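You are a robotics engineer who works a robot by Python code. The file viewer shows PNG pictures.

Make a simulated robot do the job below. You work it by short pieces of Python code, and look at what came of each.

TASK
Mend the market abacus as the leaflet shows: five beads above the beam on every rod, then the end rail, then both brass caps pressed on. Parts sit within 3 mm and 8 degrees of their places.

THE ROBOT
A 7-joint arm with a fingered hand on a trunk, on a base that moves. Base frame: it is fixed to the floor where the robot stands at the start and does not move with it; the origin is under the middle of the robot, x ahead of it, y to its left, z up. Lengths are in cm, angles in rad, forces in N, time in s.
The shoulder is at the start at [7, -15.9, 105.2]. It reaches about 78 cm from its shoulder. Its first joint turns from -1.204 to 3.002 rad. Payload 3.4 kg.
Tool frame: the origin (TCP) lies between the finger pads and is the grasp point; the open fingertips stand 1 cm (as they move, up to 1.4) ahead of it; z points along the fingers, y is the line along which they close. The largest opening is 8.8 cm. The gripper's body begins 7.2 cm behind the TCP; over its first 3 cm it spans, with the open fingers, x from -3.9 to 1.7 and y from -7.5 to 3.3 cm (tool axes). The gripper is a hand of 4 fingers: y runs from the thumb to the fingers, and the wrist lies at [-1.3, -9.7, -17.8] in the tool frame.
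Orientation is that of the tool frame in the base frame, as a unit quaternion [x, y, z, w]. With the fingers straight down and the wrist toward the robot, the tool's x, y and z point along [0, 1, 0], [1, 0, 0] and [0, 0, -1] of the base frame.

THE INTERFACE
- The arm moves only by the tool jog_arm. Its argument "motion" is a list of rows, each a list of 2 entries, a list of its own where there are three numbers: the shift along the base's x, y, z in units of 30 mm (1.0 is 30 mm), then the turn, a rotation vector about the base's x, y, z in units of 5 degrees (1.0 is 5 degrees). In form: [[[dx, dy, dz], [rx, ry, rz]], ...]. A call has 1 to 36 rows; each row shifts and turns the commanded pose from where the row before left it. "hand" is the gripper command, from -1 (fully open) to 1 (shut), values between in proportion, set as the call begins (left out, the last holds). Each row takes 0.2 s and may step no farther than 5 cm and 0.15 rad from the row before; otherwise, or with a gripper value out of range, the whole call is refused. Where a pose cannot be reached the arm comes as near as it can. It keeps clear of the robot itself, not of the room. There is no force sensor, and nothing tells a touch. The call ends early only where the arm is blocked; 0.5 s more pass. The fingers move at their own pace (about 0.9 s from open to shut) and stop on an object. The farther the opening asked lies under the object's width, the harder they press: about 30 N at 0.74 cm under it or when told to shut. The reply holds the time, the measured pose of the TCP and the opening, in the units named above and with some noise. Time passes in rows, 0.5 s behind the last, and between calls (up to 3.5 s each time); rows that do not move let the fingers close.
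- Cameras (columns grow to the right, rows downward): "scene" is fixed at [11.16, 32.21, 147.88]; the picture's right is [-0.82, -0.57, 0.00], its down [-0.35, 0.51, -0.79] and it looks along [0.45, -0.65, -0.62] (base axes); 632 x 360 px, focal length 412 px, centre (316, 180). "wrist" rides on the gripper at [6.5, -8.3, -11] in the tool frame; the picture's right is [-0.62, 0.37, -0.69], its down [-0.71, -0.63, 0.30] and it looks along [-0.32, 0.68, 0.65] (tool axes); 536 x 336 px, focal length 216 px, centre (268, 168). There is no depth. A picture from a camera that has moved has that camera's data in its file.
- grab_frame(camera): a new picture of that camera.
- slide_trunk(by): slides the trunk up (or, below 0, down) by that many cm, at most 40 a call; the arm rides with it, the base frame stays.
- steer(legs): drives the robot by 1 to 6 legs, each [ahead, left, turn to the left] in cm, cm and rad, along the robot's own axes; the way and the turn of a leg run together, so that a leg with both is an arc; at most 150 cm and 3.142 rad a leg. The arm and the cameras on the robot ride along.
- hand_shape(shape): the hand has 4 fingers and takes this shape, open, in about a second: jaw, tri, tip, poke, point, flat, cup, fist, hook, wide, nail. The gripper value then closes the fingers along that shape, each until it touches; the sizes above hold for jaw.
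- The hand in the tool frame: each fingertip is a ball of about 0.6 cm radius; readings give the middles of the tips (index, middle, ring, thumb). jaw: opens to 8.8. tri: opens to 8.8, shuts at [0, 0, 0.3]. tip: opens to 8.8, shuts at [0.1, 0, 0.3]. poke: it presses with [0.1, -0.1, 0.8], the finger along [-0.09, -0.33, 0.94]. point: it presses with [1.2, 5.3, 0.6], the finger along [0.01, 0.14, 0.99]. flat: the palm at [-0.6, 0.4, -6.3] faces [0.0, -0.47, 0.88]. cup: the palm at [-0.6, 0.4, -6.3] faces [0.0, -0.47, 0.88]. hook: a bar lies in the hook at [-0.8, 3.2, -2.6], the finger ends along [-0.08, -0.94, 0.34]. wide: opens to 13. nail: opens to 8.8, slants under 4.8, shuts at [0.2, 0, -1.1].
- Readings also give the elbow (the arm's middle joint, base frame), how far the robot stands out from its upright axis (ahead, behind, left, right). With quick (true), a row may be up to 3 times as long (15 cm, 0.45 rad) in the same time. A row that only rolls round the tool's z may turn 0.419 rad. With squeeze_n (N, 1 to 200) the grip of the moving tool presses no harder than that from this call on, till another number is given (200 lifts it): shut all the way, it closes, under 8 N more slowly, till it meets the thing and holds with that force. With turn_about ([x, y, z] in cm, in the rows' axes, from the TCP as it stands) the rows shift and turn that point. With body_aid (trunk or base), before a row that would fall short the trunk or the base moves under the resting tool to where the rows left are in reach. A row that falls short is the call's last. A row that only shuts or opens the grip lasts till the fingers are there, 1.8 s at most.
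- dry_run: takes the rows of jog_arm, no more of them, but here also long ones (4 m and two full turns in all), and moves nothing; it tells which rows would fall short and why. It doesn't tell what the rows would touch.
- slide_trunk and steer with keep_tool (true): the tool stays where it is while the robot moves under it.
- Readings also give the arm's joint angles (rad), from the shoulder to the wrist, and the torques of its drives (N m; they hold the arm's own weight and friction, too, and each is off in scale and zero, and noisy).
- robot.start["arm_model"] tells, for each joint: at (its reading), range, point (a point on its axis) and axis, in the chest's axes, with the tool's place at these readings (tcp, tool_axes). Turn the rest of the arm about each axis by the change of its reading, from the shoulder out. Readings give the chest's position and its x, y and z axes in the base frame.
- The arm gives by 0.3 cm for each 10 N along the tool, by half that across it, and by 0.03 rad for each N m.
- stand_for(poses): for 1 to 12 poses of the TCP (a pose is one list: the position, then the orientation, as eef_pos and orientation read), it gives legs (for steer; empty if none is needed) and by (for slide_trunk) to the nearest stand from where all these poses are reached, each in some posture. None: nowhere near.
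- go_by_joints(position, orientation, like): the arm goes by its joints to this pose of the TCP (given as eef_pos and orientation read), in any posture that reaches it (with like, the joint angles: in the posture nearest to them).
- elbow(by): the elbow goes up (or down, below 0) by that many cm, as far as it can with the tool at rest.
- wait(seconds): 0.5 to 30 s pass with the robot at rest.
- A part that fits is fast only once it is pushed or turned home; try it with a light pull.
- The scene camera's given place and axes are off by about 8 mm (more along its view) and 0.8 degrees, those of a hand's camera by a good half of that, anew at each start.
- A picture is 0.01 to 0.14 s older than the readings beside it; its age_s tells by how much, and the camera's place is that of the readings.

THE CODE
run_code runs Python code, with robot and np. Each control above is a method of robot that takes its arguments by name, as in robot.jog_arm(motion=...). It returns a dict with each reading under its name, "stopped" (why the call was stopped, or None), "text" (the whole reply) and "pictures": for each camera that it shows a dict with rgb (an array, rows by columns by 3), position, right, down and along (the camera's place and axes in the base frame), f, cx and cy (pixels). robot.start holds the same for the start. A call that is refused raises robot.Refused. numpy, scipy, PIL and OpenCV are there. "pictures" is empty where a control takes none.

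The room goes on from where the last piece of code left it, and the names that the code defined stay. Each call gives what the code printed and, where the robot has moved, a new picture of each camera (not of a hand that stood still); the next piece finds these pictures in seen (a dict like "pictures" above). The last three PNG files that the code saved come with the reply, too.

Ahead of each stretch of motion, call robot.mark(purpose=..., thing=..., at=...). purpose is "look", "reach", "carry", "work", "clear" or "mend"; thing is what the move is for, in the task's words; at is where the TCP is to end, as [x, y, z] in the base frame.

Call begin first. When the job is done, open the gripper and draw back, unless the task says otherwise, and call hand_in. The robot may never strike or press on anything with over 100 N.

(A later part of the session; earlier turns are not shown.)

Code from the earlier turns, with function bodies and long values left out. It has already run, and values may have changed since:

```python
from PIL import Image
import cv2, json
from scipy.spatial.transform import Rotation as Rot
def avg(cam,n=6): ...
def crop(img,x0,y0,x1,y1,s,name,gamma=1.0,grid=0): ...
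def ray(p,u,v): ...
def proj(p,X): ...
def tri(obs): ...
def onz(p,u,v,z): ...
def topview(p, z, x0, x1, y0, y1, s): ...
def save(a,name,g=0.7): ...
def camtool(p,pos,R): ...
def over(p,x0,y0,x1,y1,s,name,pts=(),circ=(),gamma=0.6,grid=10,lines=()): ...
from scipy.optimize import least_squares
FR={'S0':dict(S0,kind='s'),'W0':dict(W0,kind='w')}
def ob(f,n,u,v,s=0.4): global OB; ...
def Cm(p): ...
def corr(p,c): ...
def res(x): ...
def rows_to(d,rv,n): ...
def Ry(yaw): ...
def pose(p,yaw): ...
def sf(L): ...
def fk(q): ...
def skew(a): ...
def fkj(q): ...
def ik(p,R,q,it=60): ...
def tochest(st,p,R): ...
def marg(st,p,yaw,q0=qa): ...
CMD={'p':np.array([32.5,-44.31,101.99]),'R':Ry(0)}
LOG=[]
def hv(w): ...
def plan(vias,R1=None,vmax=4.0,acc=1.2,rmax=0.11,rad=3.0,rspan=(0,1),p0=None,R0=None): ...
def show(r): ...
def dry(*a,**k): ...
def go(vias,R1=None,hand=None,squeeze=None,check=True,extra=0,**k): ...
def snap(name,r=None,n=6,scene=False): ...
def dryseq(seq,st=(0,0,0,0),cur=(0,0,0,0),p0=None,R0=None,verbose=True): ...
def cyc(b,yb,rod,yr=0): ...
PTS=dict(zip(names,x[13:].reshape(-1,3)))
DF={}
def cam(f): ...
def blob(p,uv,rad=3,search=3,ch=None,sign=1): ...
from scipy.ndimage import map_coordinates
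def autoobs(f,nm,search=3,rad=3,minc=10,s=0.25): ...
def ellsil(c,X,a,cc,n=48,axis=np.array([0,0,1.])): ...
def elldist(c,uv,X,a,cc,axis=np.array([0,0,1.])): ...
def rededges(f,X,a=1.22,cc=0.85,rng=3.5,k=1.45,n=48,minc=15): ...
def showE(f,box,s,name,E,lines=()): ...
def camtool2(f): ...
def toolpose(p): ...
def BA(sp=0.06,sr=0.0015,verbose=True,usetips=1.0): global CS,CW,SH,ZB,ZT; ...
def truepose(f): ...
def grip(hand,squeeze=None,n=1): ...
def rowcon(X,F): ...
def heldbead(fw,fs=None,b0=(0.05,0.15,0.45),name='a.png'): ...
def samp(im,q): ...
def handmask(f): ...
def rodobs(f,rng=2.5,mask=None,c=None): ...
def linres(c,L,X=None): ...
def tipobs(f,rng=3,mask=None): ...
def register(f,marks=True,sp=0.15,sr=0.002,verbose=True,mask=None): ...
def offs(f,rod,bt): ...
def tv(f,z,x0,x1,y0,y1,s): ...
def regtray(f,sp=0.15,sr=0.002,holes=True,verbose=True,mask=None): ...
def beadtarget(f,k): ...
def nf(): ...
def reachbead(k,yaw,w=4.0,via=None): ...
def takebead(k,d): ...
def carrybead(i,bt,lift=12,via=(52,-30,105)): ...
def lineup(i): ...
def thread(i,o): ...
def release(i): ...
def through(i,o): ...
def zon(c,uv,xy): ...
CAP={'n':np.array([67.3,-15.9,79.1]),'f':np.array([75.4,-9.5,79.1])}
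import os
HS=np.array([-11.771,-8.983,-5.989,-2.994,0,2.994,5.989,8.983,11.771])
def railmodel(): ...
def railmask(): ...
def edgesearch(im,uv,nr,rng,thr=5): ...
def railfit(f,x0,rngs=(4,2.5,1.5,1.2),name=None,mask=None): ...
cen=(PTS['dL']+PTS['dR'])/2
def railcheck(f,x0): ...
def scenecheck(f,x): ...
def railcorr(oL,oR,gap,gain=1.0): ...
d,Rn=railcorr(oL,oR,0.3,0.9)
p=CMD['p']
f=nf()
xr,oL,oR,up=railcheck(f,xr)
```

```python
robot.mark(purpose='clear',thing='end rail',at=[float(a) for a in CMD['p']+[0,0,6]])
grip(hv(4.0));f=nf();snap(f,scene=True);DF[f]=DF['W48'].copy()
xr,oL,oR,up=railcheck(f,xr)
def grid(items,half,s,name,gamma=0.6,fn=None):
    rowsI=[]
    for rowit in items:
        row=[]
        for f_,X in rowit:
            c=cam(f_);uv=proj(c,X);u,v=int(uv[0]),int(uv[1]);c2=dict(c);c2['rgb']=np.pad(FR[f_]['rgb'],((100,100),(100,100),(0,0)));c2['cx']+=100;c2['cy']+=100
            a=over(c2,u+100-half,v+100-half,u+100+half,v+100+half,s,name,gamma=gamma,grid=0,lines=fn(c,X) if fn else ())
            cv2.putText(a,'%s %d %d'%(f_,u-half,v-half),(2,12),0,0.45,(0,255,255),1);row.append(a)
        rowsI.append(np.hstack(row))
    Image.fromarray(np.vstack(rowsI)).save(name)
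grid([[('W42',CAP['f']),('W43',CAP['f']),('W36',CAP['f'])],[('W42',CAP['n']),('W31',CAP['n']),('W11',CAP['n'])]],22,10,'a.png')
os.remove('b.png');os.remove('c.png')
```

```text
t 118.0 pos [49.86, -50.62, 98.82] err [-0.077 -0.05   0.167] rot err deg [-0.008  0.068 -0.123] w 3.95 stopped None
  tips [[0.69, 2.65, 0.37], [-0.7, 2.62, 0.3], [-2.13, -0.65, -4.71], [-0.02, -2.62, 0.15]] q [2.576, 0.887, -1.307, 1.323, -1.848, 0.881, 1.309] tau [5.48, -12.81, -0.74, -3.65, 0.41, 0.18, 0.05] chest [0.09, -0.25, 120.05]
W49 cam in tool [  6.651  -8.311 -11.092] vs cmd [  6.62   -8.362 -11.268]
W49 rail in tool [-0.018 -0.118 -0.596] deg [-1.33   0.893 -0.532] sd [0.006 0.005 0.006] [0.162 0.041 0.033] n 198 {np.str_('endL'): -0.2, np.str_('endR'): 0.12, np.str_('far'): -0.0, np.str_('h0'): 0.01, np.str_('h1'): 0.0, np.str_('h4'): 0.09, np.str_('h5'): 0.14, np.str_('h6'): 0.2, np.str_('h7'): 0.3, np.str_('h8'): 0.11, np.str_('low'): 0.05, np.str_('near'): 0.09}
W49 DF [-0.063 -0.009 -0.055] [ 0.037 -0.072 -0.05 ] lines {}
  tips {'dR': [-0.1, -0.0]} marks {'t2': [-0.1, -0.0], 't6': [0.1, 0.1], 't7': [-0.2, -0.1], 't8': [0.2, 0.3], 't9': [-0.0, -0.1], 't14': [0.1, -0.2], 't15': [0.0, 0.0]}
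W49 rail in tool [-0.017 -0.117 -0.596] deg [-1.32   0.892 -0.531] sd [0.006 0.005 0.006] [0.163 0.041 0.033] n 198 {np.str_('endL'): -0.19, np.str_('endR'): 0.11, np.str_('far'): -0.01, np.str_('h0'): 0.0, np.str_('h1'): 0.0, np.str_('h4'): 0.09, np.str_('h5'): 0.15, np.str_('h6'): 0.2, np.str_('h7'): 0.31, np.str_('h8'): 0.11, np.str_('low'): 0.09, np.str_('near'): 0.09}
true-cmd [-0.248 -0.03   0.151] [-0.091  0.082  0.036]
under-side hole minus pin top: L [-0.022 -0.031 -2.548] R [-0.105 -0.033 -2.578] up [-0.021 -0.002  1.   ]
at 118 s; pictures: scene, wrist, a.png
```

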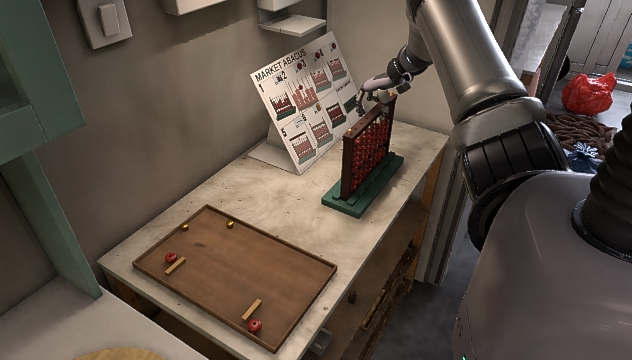

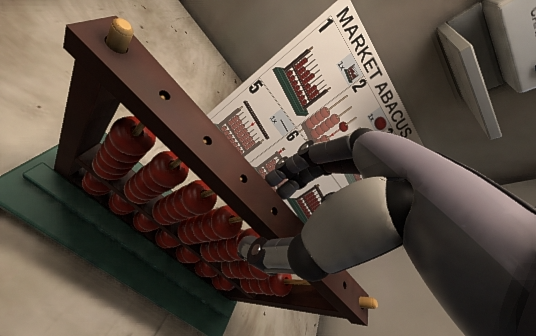

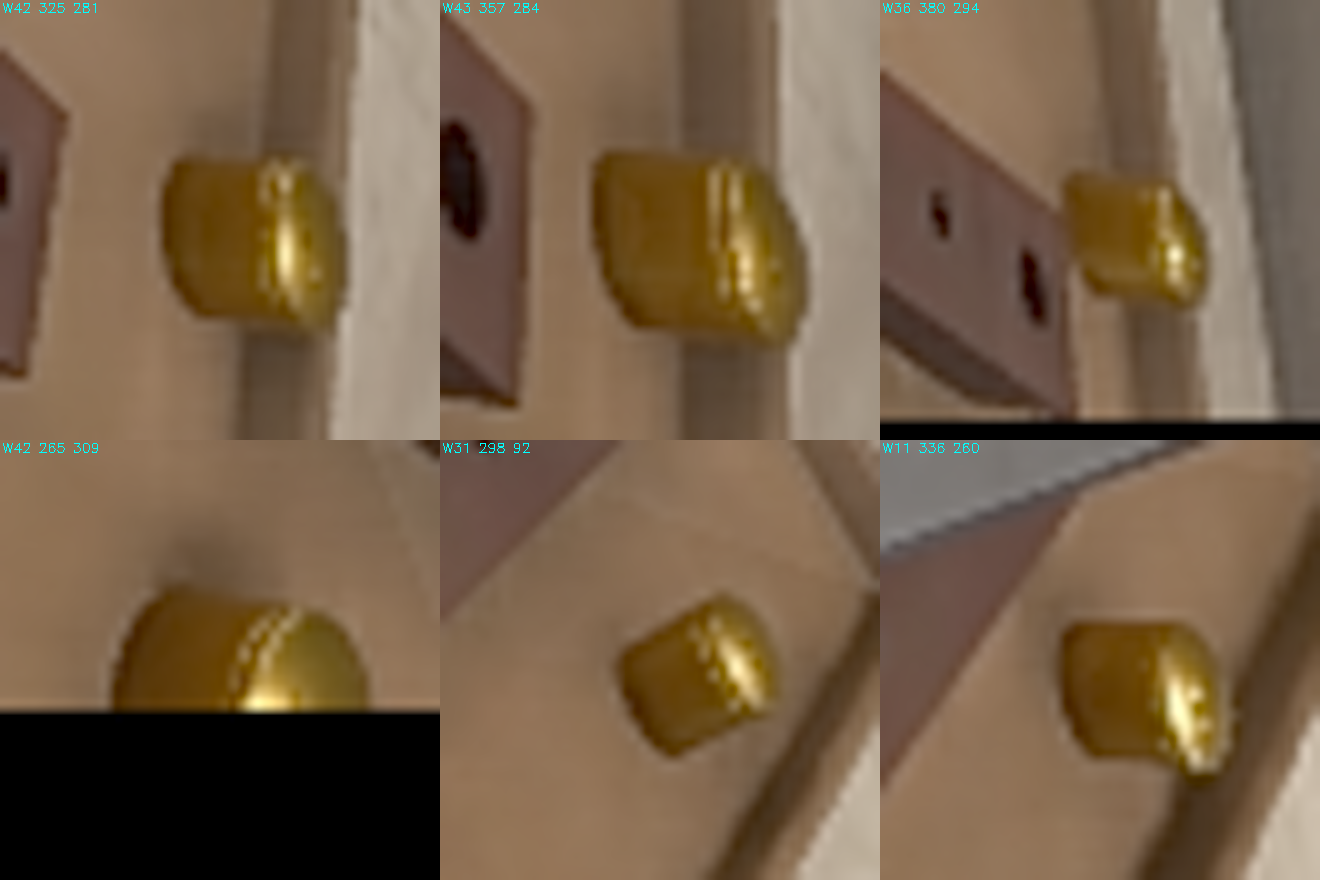

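```python
ZF=PTS['h4'][2]-1.39
def capsil(c,X,sh,Rm=np.eye(3),n=60):
    """outline (px) of a cap whose base centre is X; sh = radius, wall height, dome height"""
    r_,h1,h2=sh;t=np.arange(72)*2*np.pi/72;ring=np.stack([np.cos(t),np.sin(t),0*t],1)
    P_=[ring*r_]+[ring*r_*np.cos(a)+[0,0,h1+h2*np.sin(a)] for a in np.linspace(0,1.5,9)]
    uv=proj(c,X+np.vstack(P_)@Rm.T)
    from scipy.spatial import ConvexHull
    return uv[ConvexHull(uv).vertices]
def polydist(poly,E):
    a=poly;b=np.roll(poly,-1,0);e=b-a;nr=np.stack([e[:,1],-e[:,0]],1);nr/=np.linalg.norm(nr,axis=1)[:,None]+1e-12
    return (((E[:,None,:]-a[None])*nr[None]).sum(2)).max(1)
def capedges(f,poly,rng,n=60,minc=12,mask=None):
    im=np.asarray(FR[f]['rgb'],float);g=im[...,1]-1.3*im[...,2]
    cl=np.vstack([poly,poly[:1]]);s_=np.r_[0,np.cumsum(np.linalg.norm(np.diff(cl,axis=0),axis=1))];n=min(n,int(s_[-1]));t=np.arange(n)*s_[-1]/n
    uv=np.stack([np.interp(t,s_,cl[:,k]) for k in(0,1)],1);tn=np.roll(uv,-1,0)-np.roll(uv,1,0);nr=np.stack([tn[:,1],-tn[:,0]],1);nr/=np.linalg.norm(nr,axis=1)[:,None]
    s=np.arange(-rng-2,rng+2.01,0.1);E=[]
    for p_,n_ in zip(uv,nr):
        q=p_+s[:,None]*n_
        if q.min()<0 or q[:,0].max()>g.shape[1]-1 or q[:,1].max()>g.shape[0]-1: continue
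        if mask is not None and mask[int(round(p_[1])),int(round(p_[0]))]: continue
        pr=map_coordinates(g,[q[:,1],q[:,0]],order=1);d=pr[:-14]-pr[14:];i=13+d[13:-13].argmax()+7
        hi,lo=pr[max(i-18,0)],pr[min(i+18,len(pr)-1)]
        if hi-lo<minc: continue
        seg=pr[max(i-18,0):i+19];fr_=np.clip((seg-lo)/(hi-lo),0,1).sum()*0.1-0.05
        E.append(p_+(s[max(i-18,0)]+fr_)*n_)
    return np.array(E).reshape(-1,2)
CV={'f':['S0','W1','W30','W31','W36','W42','W43'],'n':['S0','W1','W30','W31','W42','W11','W14','W5']}
xc=np.array([75.4,-9.5,67.3,-15.9,0.78,1.25,0.4,ZF])
cams={f_:cam(f_) for k in CV for f_ in CV[k]}
gx=lambda x,k:np.r_[x[0:2] if k=='f' else x[2:4],x[7]]
for rng in (3,2,1.2):
    EE={(k,f_):capedges(f_,capsil(cams[f_],gx(xc,k),xc[4:7]),rng if f_ not in('S0','W1') else 1.2) for k in CV for f_ in CV[k]}
    s=least_squares(lambda x:np.concatenate([polydist(capsil(cams[f_],gx(x,k),x[4:7]),E)/0.4 for (k,f_),E in EE.items() if len(E)]),xc,loss='soft_l1',diff_step=1e-5);xc=s.x;print(xc,np.sqrt(np.mean(s.fun**2)))
print({kf:(len(E),np.round(np.median(polydist(capsil(cams[kf[1]],gx(xc,kf[0]),xc[4:7]),E)),2)) for kf,E in EE.items()},ZF)
CSH=xc[4:7];CAPB={k:gx(xc,k) for k in 'nf'}
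def capl(c,X):
    t=np.linspace(0,2*np.pi,40);ring=np.stack([np.cos(t),np.sin(t),0*t],1)*CSH[0];B=X
    return [B+ring,B+ring+[0,0,CSH[1]],[B+[0,0,CSH[1]],B+[0,0,CSH[1]+CSH[2]]]]
grid([[('W42',CAPB['f']),('W43',CAPB['f']),('W36',CAPB['f'])],[('W14',CAPB['n']),('W31',CAPB['n']),('W11',CAPB['n'])]],26,8,'a.png',fn=capl)
for f_,q in [('W42',(351.5,290)),('W42',(348.5,322)),('W43',(380.7,290)),('W43',(380.7,325)),('W36',(402.5,305)),('W36',(405.5,332))]: print(f_,'wall foot',onz(cam(f_),*q,ZF))
for f_,q in [('W42',(357.5,290)),('W43',(389,290))]: print(f_,'wall top',onz(cam(f_),*q,79.5))
for f_,q in [('W42',(360,290)),('W43',(390.5,290))]: print(f_,'outer top',onz(cam(f_),*q,79.5))
Image.fromarray(np.hstack([tv('W42',ZF,70,80,-15,-5,50),tv('W43',ZF,70,80,-15,-5,50)])).save('b.png')
```

```text
[ 75.44   -9.591  67.366 -16.21    0.748   1.283   0.208  78.694] 1.3230430312871513
[ 75.465  -9.588  67.376 -16.213   0.749   1.218   0.323  78.677] 1.0276397743742662
[ 75.454  -9.591  67.368 -16.214   0.75    1.233   0.288  78.689] 0.9536705769896459
{('f', 'S0'): (24, np.float64(-0.3)), ('f', 'W1'): (20, np.float64(-0.23)), ('f', 'W30'): (36, np.float64(0.02)), ('f', 'W31'): (36, np.float64(0.14)), ('f', 'W36'): (45, np.float64(0.12)), ('f', 'W42'): (52, np.float64(0.09)), ('f', 'W43'): (49, np.float64(0.13)), ('n', 'S0'): (24, np.float64(-0.16)), ('n', 'W1'): (22, np.float64(-0.32)), ('n', 'W30'): (32, np.float64(-0.07)), ('n', 'W31'): (34, np.float64(-0.15)), ('n', 'W42'): (15, np.float64(0.53)), ('n', 'W11'): (40, np.float64(-0.1)), ('n', 'W14'): (38, np.float64(-0.03)), ('n', 'W5'): (35, np.float64(-0.05))} 78.65171538505825
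W42 wall foot [76.587 -7.341 78.652]
W42 wall foot [ 76.707 -10.82   78.652]
W43 wall foot [76.601 -7.182 78.652]
W43 wall foot [ 76.73  -10.652  78.652]
W36 wall foot [77.019 -7.399 78.652]
W36 wall foot [ 77.197 -11.049  78.652]
W42 wall top [76.42  -7.389 79.5  ]
W43 wall top [76.68 -7.09 79.5 ]
W42 outer top [76.978 -7.072 79.5  ]
W43 outer top [77.061 -6.875 79.5  ]
at 118 s; pictures: a.png, b.png
```

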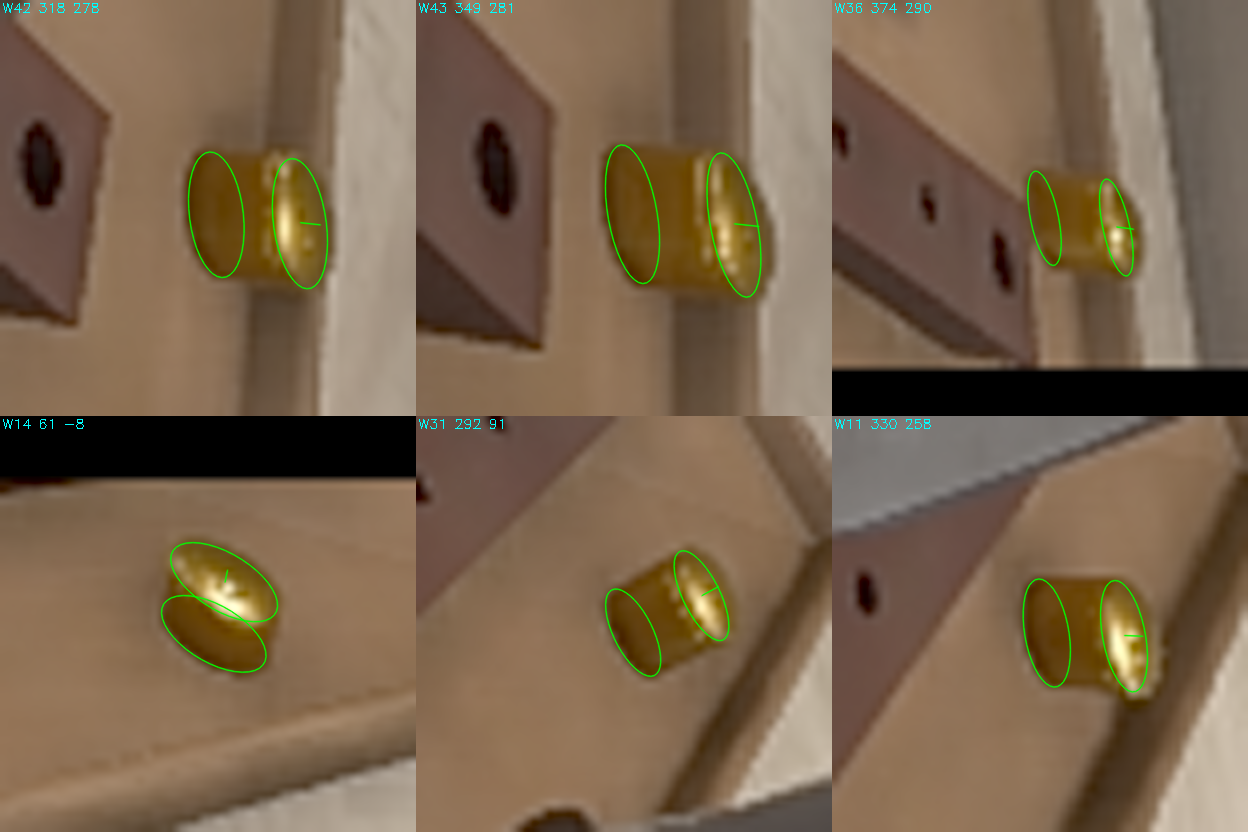

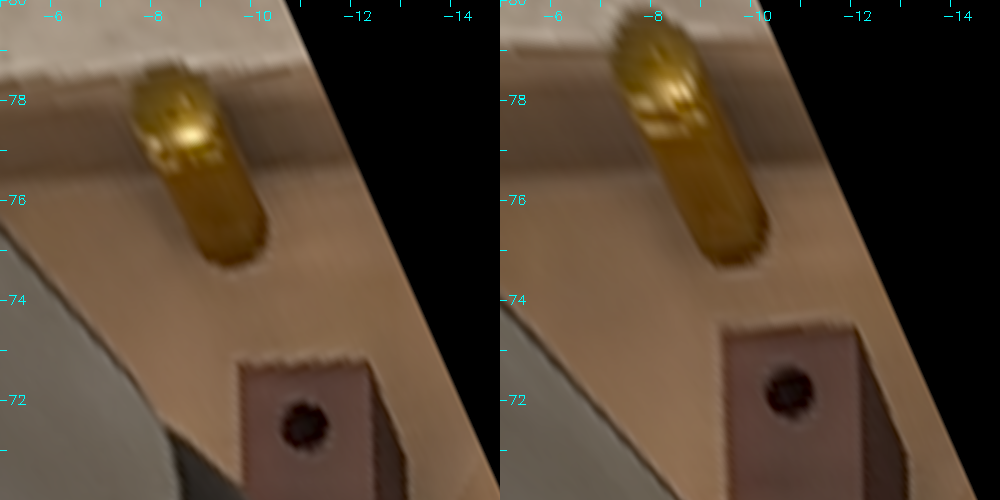

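```python
CG=np.array([0.04,0.05,1.17])
gC=CAPB['n']-Ry(10)@CG;p=CMD['p'].copy();h=gC+[0.08,0.05,3.0]
V=[np.r_[p[:2],104.5],(53,-33,104.5),h+[-1,-1,7],h];k_=dict(R1=Ry(10),rad=[3,10,6],rspan=(0.15,0.92))
print(dryseq([(V[0],2),(V[1],5),(V[2],10),(gC,10),(gC+[0,0,12],10),((54,-28,105),5),((49.1,-38.8,104),0),((49.1,-38.8,99.5),0)]))
if dry(V,**k_):
    go([V[0]-[0,0,3.2]],vmax=2,acc=1.2) if False else None
    robot.mark(purpose='reach',thing='brass cap',at=[float(a) for a in gC])
    go(V,hand=hv(3.3),**k_);f=nf();snap(f,scene=True);regtray(f,holes=False)
    pt,Rt=truepose(f);print(pt,pt-CMD['p'],np.degrees(Rot.from_matrix(Rt@CMD['R'].T).as_rotvec()),Rt.T@(CAPB['n']-pt))
    over(cam(f),190,170,310,270,8,'a.png',lines=capl(None,CAPB['n']),gamma=0.6)
```

```text
every row is in reach
17 rows: every row is in reach
t 122.2 pos [67.48, -16.1, 82.97] err [0.075 0.112 0.111] rot err deg [-0.161 -0.014 -0.183] w 3.19 stopped None
  tips [[0.63, 2.24, 0.42], [-0.68, 2.14, 0.48], [-2.09, -0.63, -4.62], [-0.04, -2.27, 0.19]] q [1.84, 0.442, -0.34, 1.281, -1.204, 0.339, 1.119] tau [15.63, -1.36, 0.01, -3.24, 0.09, 0.18, 0.07] chest [0.22, -0.06, 120.0]
W50 cam in tool [  6.787  -8.322 -11.107] vs cmd [  6.942  -8.205 -11.201]
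W50 DF [ 0.011  0.132 -0.113] [ 0.028  0.009 -0.019] beads {'H': (48, 0.21)} marks {'t12': [0.1, 0.5], 't13': [-1.0, -0.4], 't14': [0.0, 0.0]}
[ 67.184 -16.11   83.004] [-0.221  0.102  0.145] [-0.176  0.021 -0.078] [-0.121  0.167  4.315]
at 122 s; pictures: scene, wrist, a.png
```

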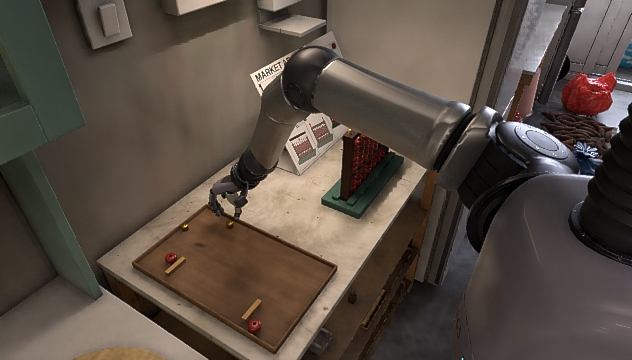

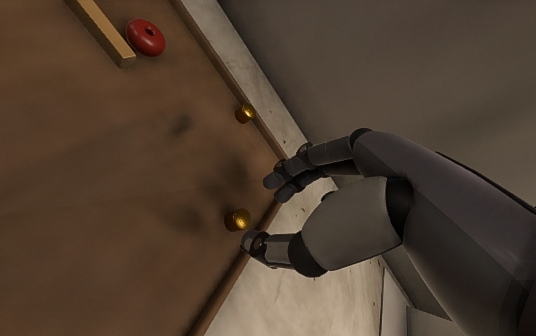

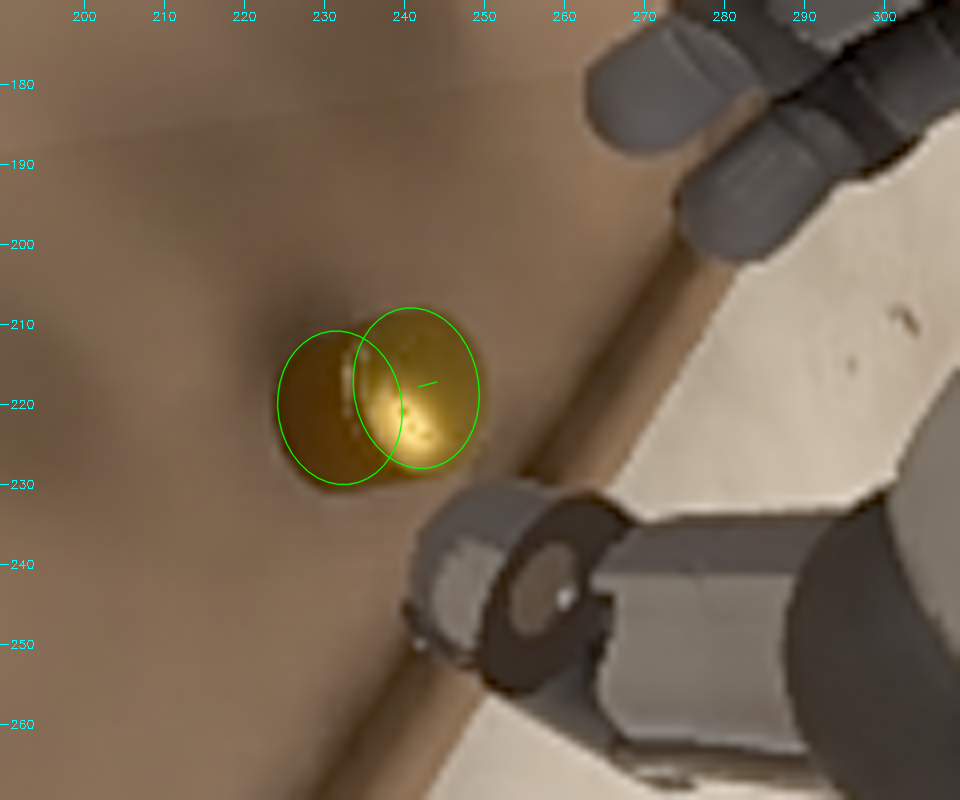

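```python
def capmask(closed):
    m=np.zeros((336,536),np.uint8)
    if closed: cv2.fillPoly(m,[np.array(closed)],1)
    return m
def capfit(f,b0,zs=0.05,tilt=0.0,mask=None,name='a.png',freeshape=False,rngs=(3,1.5,1.2),box=(225,175,300,245),extra=None):
    """cap's base centre in the tool frame (z held to b0 within zs), and its tilt there"""
    c=cam(f);pt,Rt=truepose(f);x=np.r_[b0,0,0,CSH].astype(float);up0=Rt@np.diag([1,-1,-1.])
    mod=lambda x:(pt+Rt@x[:3],x[5:8],Rt@Rot.from_rotvec([x[3],x[4],0]).as_matrix()@np.diag([1,-1,-1.]))
    for rng in rngs:
        E=capedges(f,capsil(c,*mod(x)),rng,n=90,minc=8,mask=mask)
        def fn(x):
            r=[polydist(capsil(c,*mod(x)),E)/0.35,[(x[2]-b0[2])/zs],x[3:5]/max(tilt,1e-4),(x[5:8]-CSH)/(0.1 if freeshape else 1e-4)]
            return np.concatenate(r)
        s=least_squares(fn,x,loss='soft_l1',diff_step=None,x_scale=[.05]*3+[max(tilt,1e-4)]*2+[0.1 if freeshape else 1e-4]*3);x=s.x
    X,sh,Rm=mod(x);print(f,'cap in tool',x[:3],'tilt deg',np.degrees(x[3:5]),'shape',x[5:],'n',len(E),'rms',np.sqrt(np.mean(s.fun[:len(E)]**2)).round(2),'world',X)
    if name:
        t=np.linspace(0,2*np.pi,40);ring=np.stack([np.cos(t),np.sin(t),0*t],1)*sh[0]
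        showE(f,box,11,name,[E],[X+ring@Rm.T,X+(ring+[0,0,sh[1]])@Rm.T])
    return x,X,Rm
x_,X,_=capfit(f,[-0.12,0.1,4.31],box=(205,185,280,255));capfit(f,[-0.12,0.1,4.31],freeshape=True,zs=0.01,name=None);capfit(f,[-0.12,0.1,4.31],zs=1,name=None);capfit(f,[-0.12,0.1,4.31],tilt=0.1,name=None)
d=Rt@(x_[:3]-CG);print(d)
go([CMD['p']+d*[0.8,0.8,1]],vmax=1.5,acc=0.7);f=nf();snap(f);regtray(f,holes=False);pt,Rt=truepose(f);print(pt,LOG[-1]['eef_pos'])
zc=(pt[2]+LOG[-1]['eef_pos'][2])/2-CAPB['n'][2]
x_,X,_=capfit(f,[0.04,0.05,zc],name='b.png');capfit(f,[0.04,0.05,zc],zs=1,name=None);
```

```text
W50 cap in tool [-0.009 -0.043  3.994] tilt deg [ 0. -0.] shape [0.75  1.233 0.288] n 58 rms 0.77 world [ 67.142 -16.139  79.01 ]
W50 cap in tool [-0.117  0.089  4.31 ] tilt deg [ 0. -0.] shape [0.763 1.346 0.294] n 59 rms 0.64 world [ 67.291 -16.224  78.694]
W50 cap in tool [ 0.076 -0.142  3.841] tilt deg [ 0. -0.] shape [0.75  1.233 0.288] n 59 rms 0.78 world [ 67.03  -16.072  79.163]
W50 cap in tool [-0.05  -0.029  4.129] tilt deg [6.535 2.897] shape [0.75  1.233 0.288] n 59 rms 0.66 world [ 67.163 -16.177  78.875]
[-0.084 -0.073 -2.823]
t 124.1 pos [67.28, -16.19, 80.22] err [-0.058  0.081  0.184] rot err deg [-0.161 -0.014 -0.183] w 3.19 stopped None
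  tips [[0.63, 2.24, 0.42], [-0.68, 2.14, 0.48], [-2.09, -0.63, -4.62], [-0.04, -2.27, 0.19]] q [1.738, 0.449, -0.312, 1.21, -1.145, 0.353, 1.084] tau [16.71, -1.59, -0.4, -2.95, 0.27, 0.35, 0.0] chest [0.23, -0.06, 120.0]
W51 cam in tool [  6.658  -8.334 -10.977] vs cmd [  6.805  -8.353 -11.144]
W51 DF [ 0.077 -0.023 -0.105] [-0.015 -0.002  0.016] beads {'H': (27, 0.2)} marks {'t7': [-0.2, 0.2], 't12': [0.2, 0.1], 't13': [-1.1, -0.7], 't14': [-0.0, -0.6], 't15': [0.2, 0.3]}
[ 67.098 -16.261  80.212] [67.28, -16.19, 80.22]
W51 cap in tool [0.078 0.194 1.386] tilt deg [ 0. -0.] shape [0.75  1.233 0.288] n 60 rms 0.74 world [ 67.275 -16.156  78.825]
W51 cap in tool [0.127 0.138 1.318] tilt deg [ 0. -0.] shape [0.75  1.233 0.288] n 60 rms 0.73 world [ 67.211 -16.118  78.894]
at 124 s; pictures: scene, wrist, a.png, b.png
```

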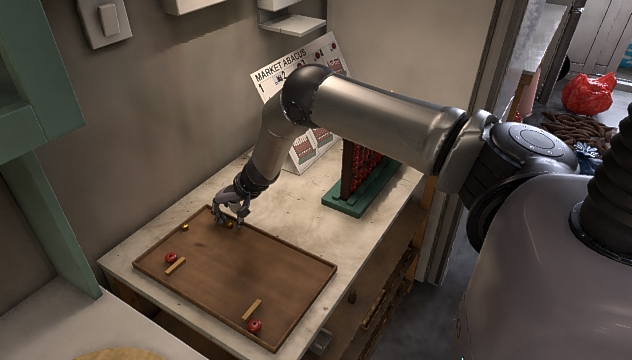

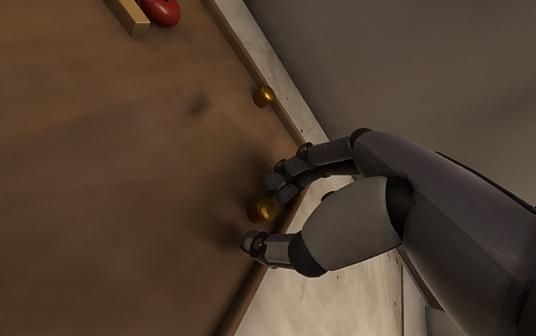

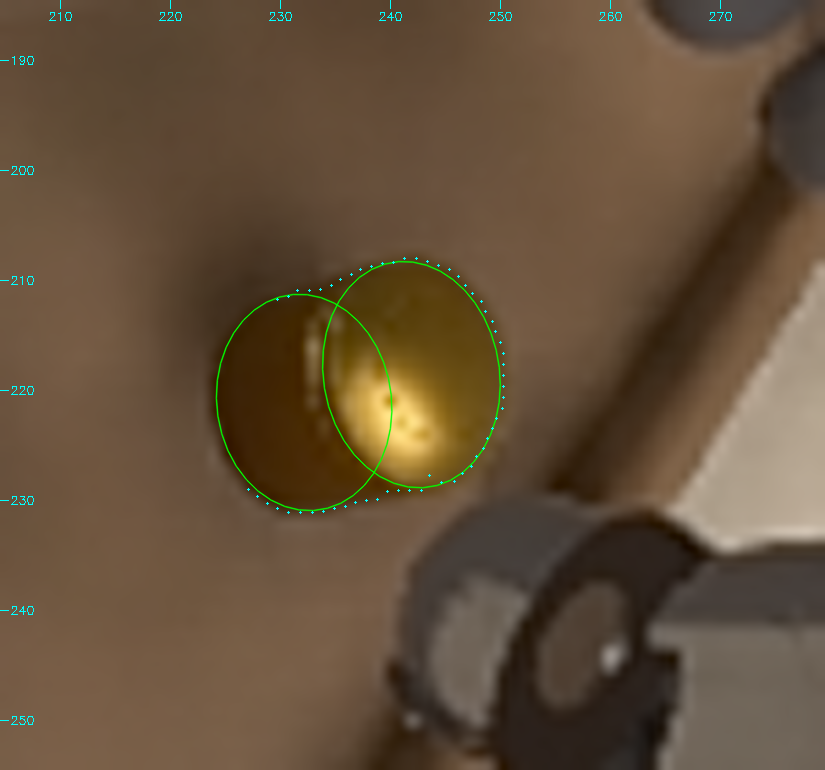

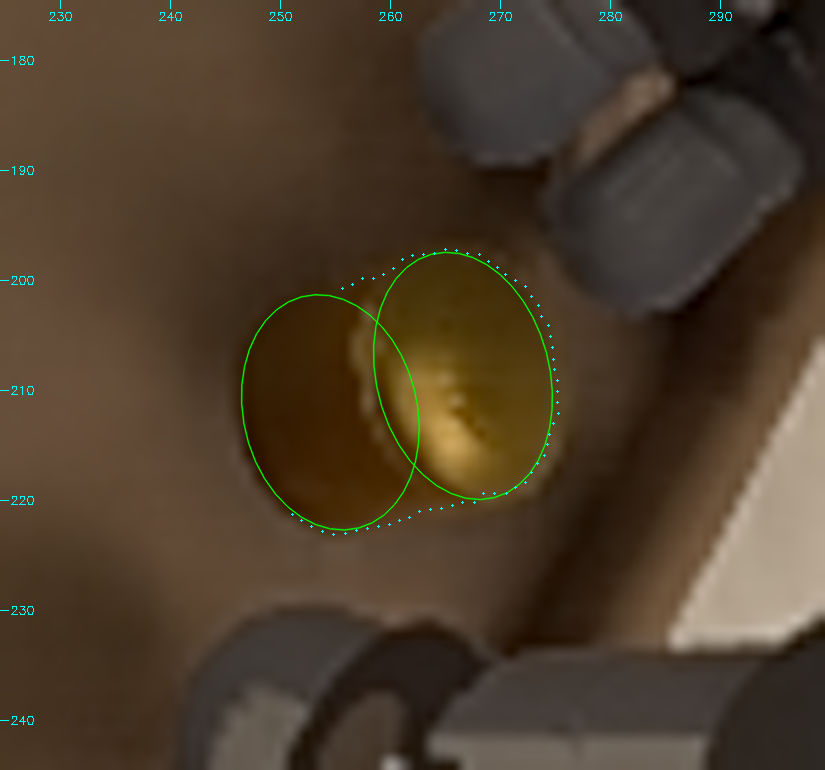

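```python
def capedges(f,poly,rng,n=60,minc=8,mask=None):
    im=np.asarray(FR[f]['rgb'],float)
    cl=np.vstack([poly,poly[:1]]);s_=np.r_[0,np.cumsum(np.linalg.norm(np.diff(cl,axis=0),axis=1))];n=min(n,int(s_[-1]));t=np.arange(n)*s_[-1]/n
    uv=np.stack([np.interp(t,s_,cl[:,k]) for k in(0,1)],1);tn=np.roll(uv,-1,0)-np.roll(uv,1,0);nr=np.stack([tn[:,1],-tn[:,0]],1);nr/=np.linalg.norm(nr,axis=1)[:,None]
    s=np.arange(-rng-2,rng+2.01,0.1);E=[];g=-im[...,2]
    for p_,n_ in zip(uv,nr):
        q=p_+s[:,None]*n_
        if q.min()<0 or q[:,0].max()>g.shape[1]-1 or q[:,1].max()>g.shape[0]-1: continue
        if mask is not None and mask[int(round(p_[1])),int(round(p_[0]))]: continue
        pr=map_coordinates(g,[q[:,1],q[:,0]],order=1);d=pr[:-14]-pr[14:];i=13+d[13:-13].argmax()+7
        hi,lo=pr[max(i-18,0)],pr[min(i+18,len(pr)-1)]
        if hi-lo<minc: continue
        seg=pr[max(i-18,0):i+19];fr_=np.clip((seg-lo)/(hi-lo),0,1).sum()*0.1-0.05
        E.append(p_+(s[max(i-18,0)]+fr_)*n_)
    return np.array(E).reshape(-1,2)
a1,_,_=capfit('W50',[-0.12,0.1,4.31],freeshape=True,zs=0.001,box=(205,185,280,255))
a2,_,_=capfit('W51',[0.0,0.25,1.53],freeshape=True,zs=0.001,name='b.png')
CSH=(a1[5:]+a2[5:])/2
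for f_,b in [('W50',[-0.12,0.1,4.31]),('W51',[0,0.25,1.53])]:
    capfit(f_,b,zs=0.001,name=None);capfit(f_,b,zs=1,name=None);capfit(f_,b,zs=0.001,tilt=0.1,name=None)
```

```text
W50 cap in tool [-0.134  0.105  4.31 ] tilt deg [-0.  0.] shape [0.79  1.294 0.304] n 79 rms 0.8 world [ 67.309 -16.237  78.694]
W51 cap in tool [0.053 0.251 1.53 ] tilt deg [ 0. -0.] shape [0.76  1.281 0.325] n 54 rms 0.85 world [ 67.334 -16.172  78.682]
W50 cap in tool [-0.129  0.101  4.31 ] tilt deg [0. 0.] shape [0.775 1.288 0.315] n 78 rms 0.97 world [ 67.304 -16.233  78.694]
W50 cap in tool [-0.036 -0.01   4.114] tilt deg [-0.  0.] shape [0.775 1.288 0.315] n 80 rms 0.87 world [ 67.179 -16.16   78.89 ]
W50 cap in tool [-0.102  0.067  4.31 ] tilt deg [3.466 2.593] shape [0.775 1.288 0.315] n 79 rms 0.96 world [ 67.266 -16.212  78.694]
W51 cap in tool [0.054 0.263 1.53 ] tilt deg [ 0. -0.] shape [0.775 1.288 0.315] n 54 rms 0.98 world [ 67.346 -16.169  78.681]
W51 cap in tool [-0.026  0.356  1.67 ] tilt deg [ 0. -0.] shape [0.775 1.288 0.315] n 54 rms 0.95 world [ 67.452 -16.233  78.542]
W51 cap in tool [0.014 0.28  1.53 ] tilt deg [-1.252 -4.843] shape [0.775 1.288 0.315] n 53 rms 0.9 world [ 67.37  -16.206  78.682]
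at 124 s; pictures: a.png, b.png
```

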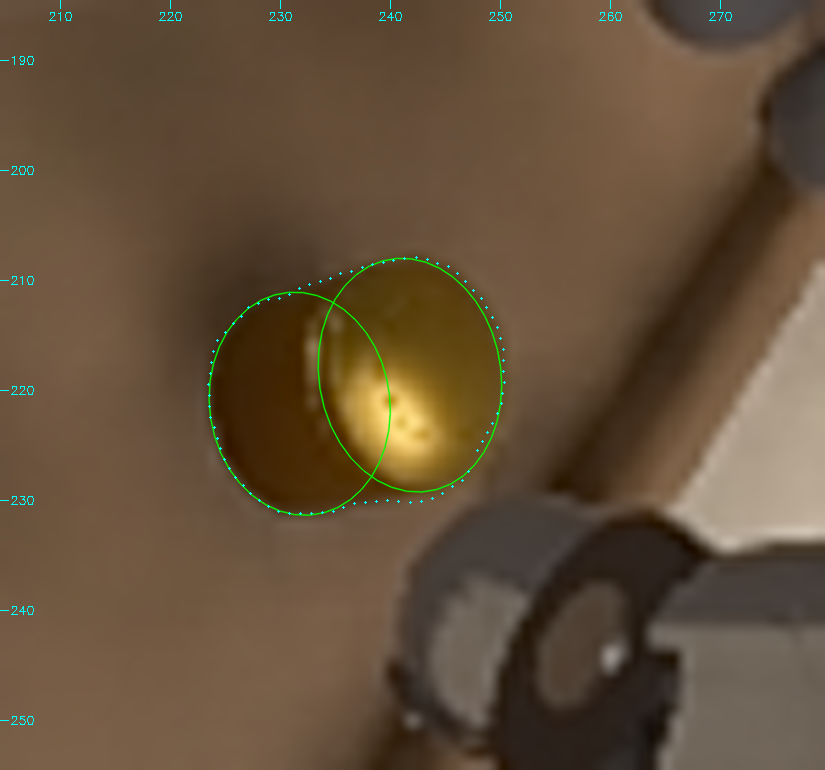

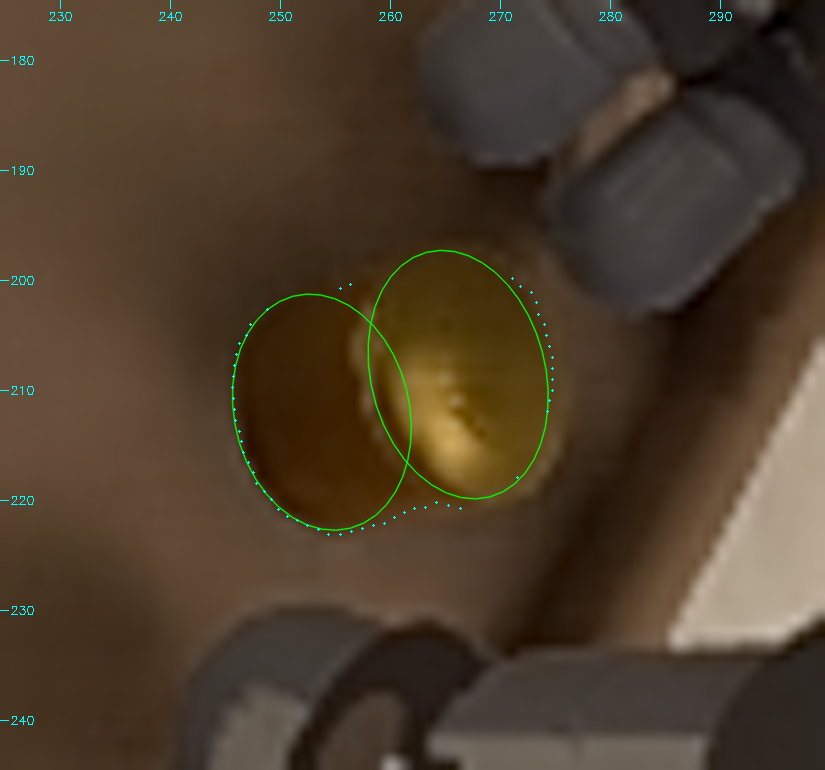

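```python
pt,Rt=truepose('W51');z51=LOG[-1]['eef_pos'][2]
go([CMD['p']+Rt@np.array([0.0,0.16,0.33])],vmax=0.5,acc=0.4);f=nf();snap(f);regtray(f,holes=False);pt,Rt=truepose(f);print(pt,LOG[-1]['eef_pos'])
zc=(pt[2]+LOG[-1]['eef_pos'][2])/2-CAPB['n'][2]
x_,X,_=capfit(f,[0.04,0.08,zc],zs=0.001,name='a.png')
if abs(x_[0]-0.04)<0.12 and abs(x_[1])<0.25 and 1.05<zc<1.3:
    grip(1,10);f2=nf();snap(f2,scene=True);DF[f2]=DF[f].copy();crop(FR[f2]['rgb'],225,175,300,245,11,'b.png',0.5,5)
```

```text
t 124.8 pos [67.35, -16.26, 79.9] err [-0.145 -0.015  0.194] rot err deg [-0.161 -0.014 -0.183] w 3.19 stopped None
  tips [[0.63, 2.24, 0.42], [-0.68, 2.14, 0.48], [-2.09, -0.63, -4.62], [-0.04, -2.27, 0.19]] q [1.726, 0.452, -0.305, 1.192, -1.157, 0.349, 1.096] tau [15.52, -0.7, -0.11, -3.33, 0.1, 0.2, 0.1] chest [0.23, -0.07, 120.0]
W52 cam in tool [  6.679  -8.229 -11.137] vs cmd [  6.747  -8.351 -11.314]
W52 DF [-0.017  0.053 -0.072] [-0.023  0.02   0.034] beads {'H': (24, 0.22)} marks {'t7': [-0.1, 0.5], 't12': [-0.0, 0.1], 't13': [-1.0, -0.6], 't14': [0.1, -0.3], 't15': [0.0, 0.0]}
[ 67.21  -16.315  79.947] [67.35, -16.26, 79.9]
W52 cap in tool [0.131 0.129 1.234] tilt deg [ 0. -0.] shape [0.775 1.288 0.315] n 50 rms 1.62 world [ 67.313 -16.17   78.712]
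t 126.5 pos [67.36, -16.26, 79.89] err [-0.135 -0.015  0.184] rot err deg [-0.161 -0.014 -0.183] w 0.97 stopped None
  tips [[0.75, 0.83, 0.3], [-0.8, 1.02, 0.34], [-2.1, -0.6, -4.93], [-0.01, -1.24, 0.2]] q [1.724, 0.452, -0.305, 1.192, -1.155, 0.351, 1.096] tau [15.74, -1.42, -0.16, -3.09, 0.2, 0.28, 0.02] chest [0.23, -0.06, 120.0]
W53 cam in tool [  6.681  -8.239 -11.137] vs cmd [  6.747  -8.351 -11.304]
at 127 s; pictures: scene, wrist, a.png, b.png
```

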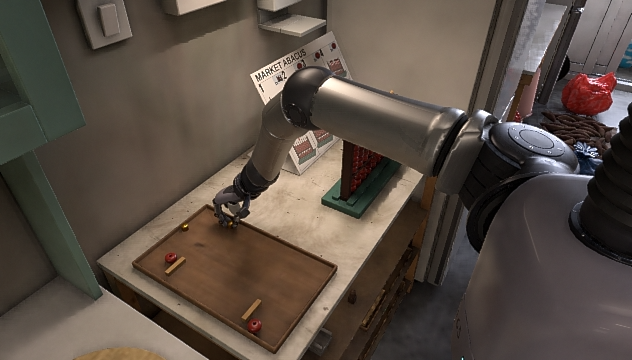

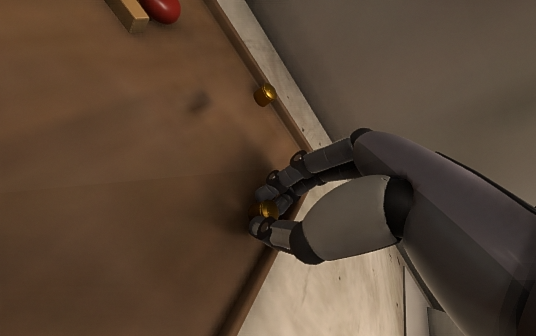

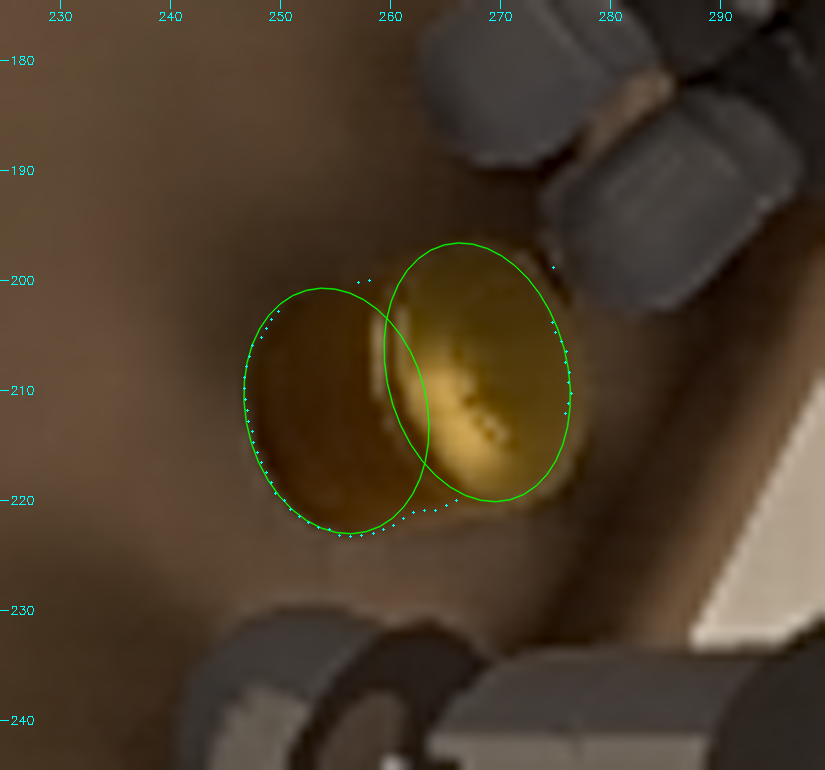

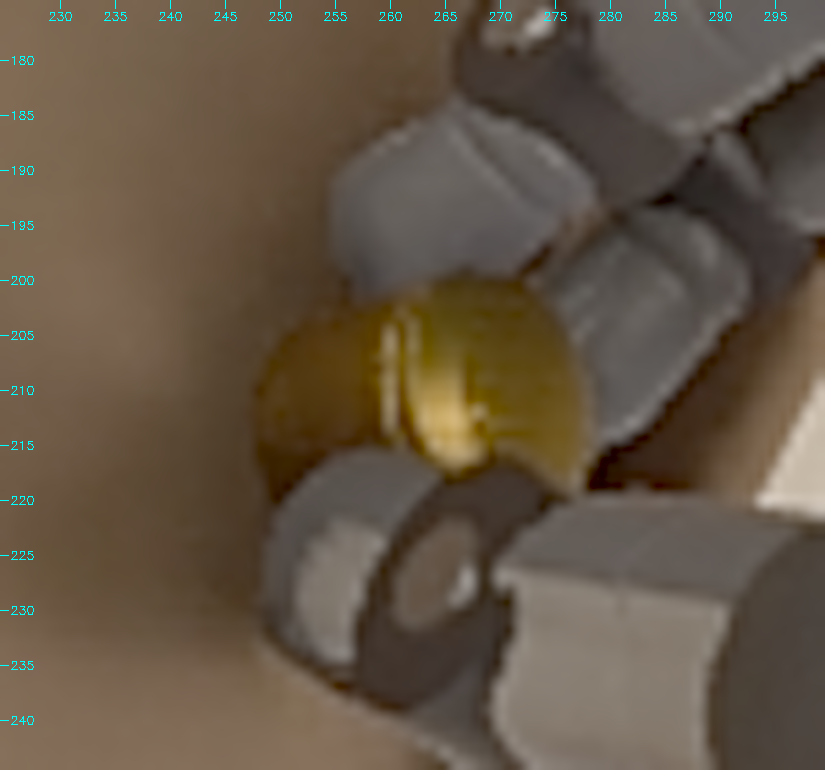

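```python
x49,w49=railfit('W49',xr);RAILW=(w49([0,0,0]),np.stack([w49([1,0,0]),w49([0,1,0]),w49([0,0,1])],1)-w49([0,0,0])[:,None]);print(RAILW)
MK=capmask([(240,240),(246,222),(251,216),(258,213),(270,214),(277,216),(300,217),(300,260),(240,260)])
xc1,X,_=capfit(f2,[0.03,-0.05,zc],zs=0.001,mask=MK,name='a.png')
def carrycap(pin,b,yaw,V0,off=np.array([-0.18,-0.05,0.15]),gap=0.9):
    h=PTS[pin]+[0,0,gap]-Ry(yaw)@np.array(b)-off
    V=V0+[np.r_[h[:2],105.5],h];k_=dict(R1=Ry(yaw),rad=[8]*len(V0)+[2.2],rspan=(0.1,0.8))
    if not dry(V,**k_): return
    robot.mark(purpose='carry',thing='brass cap',at=[float(a) for a in PTS[pin]+[0,0,0.1]])
    go(V,**k_);f=nf();snap(f,scene=True);return f
p=CMD['p'].copy()
f=carrycap('dL',xc1[:3],0,[p+[0,0,12],(54,-28,105)])
crop(FR[f]['rgb'],205,170,305,260,9,'b.png',0.6,5);crop(FR['S'+f[1:]]['rgb'],325,100,375,150,14,'c.png',0.7,5);
```

```text
W49 rail in tool [-0.017 -0.117 -0.596] deg [-1.321  0.892 -0.531] sd [0.006 0.005 0.006] [0.163 0.041 0.033] n 198 {np.str_('endL'): -0.19, np.str_('endR'): 0.12, np.str_('far'): -0.01, np.str_('h0'): 0.01, np.str_('h1'): 0.0, np.str_('h4'): 0.09, np.str_('h5'): 0.15, np.str_('h6'): 0.2, np.str_('h7'): 0.3, np.str_('h8'): 0.11, np.str_('low'): 0.05, np.str_('near'): 0.09}
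(array([ 49.574, -50.613,  99.401]), array([[-0.043,  0.999,  0.021],
       [ 0.999,  0.043,  0.002],
       [ 0.001,  0.021, -1.   ]]))
W53 cap in tool [0.008 0.025 1.234] tilt deg [ 0. -0.] shape [0.775 1.288 0.315] n 30 rms 1.1 world [ 67.235 -16.309  78.704]
15 rows: every row is in reach
t 130.7 pos [49.18, -38.83, 102.71] err [-0.09  -0.053  0.161] rot err deg [0.162 0.    0.   ] w 0.75 stopped None
  tips [[0.8, 0.79, 0.35], [-0.81, 0.92, 0.26], [-2.14, -0.37, -5.58], [0.02, -1.09, 0.25]] q [2.656, 0.48, -1.248, 1.861, -1.679, 0.744, 1.194] tau [6.3, -9.9, -0.24, -3.71, 0.34, 0.2, 0.1] chest [0.04, -0.08, 120.12]
W54 cam in tool [  6.661  -8.36  -11.071] vs cmd [  6.577  -8.45  -11.251]
at 131 s; pictures: scene, wrist, a.png, b.png, c.png
```

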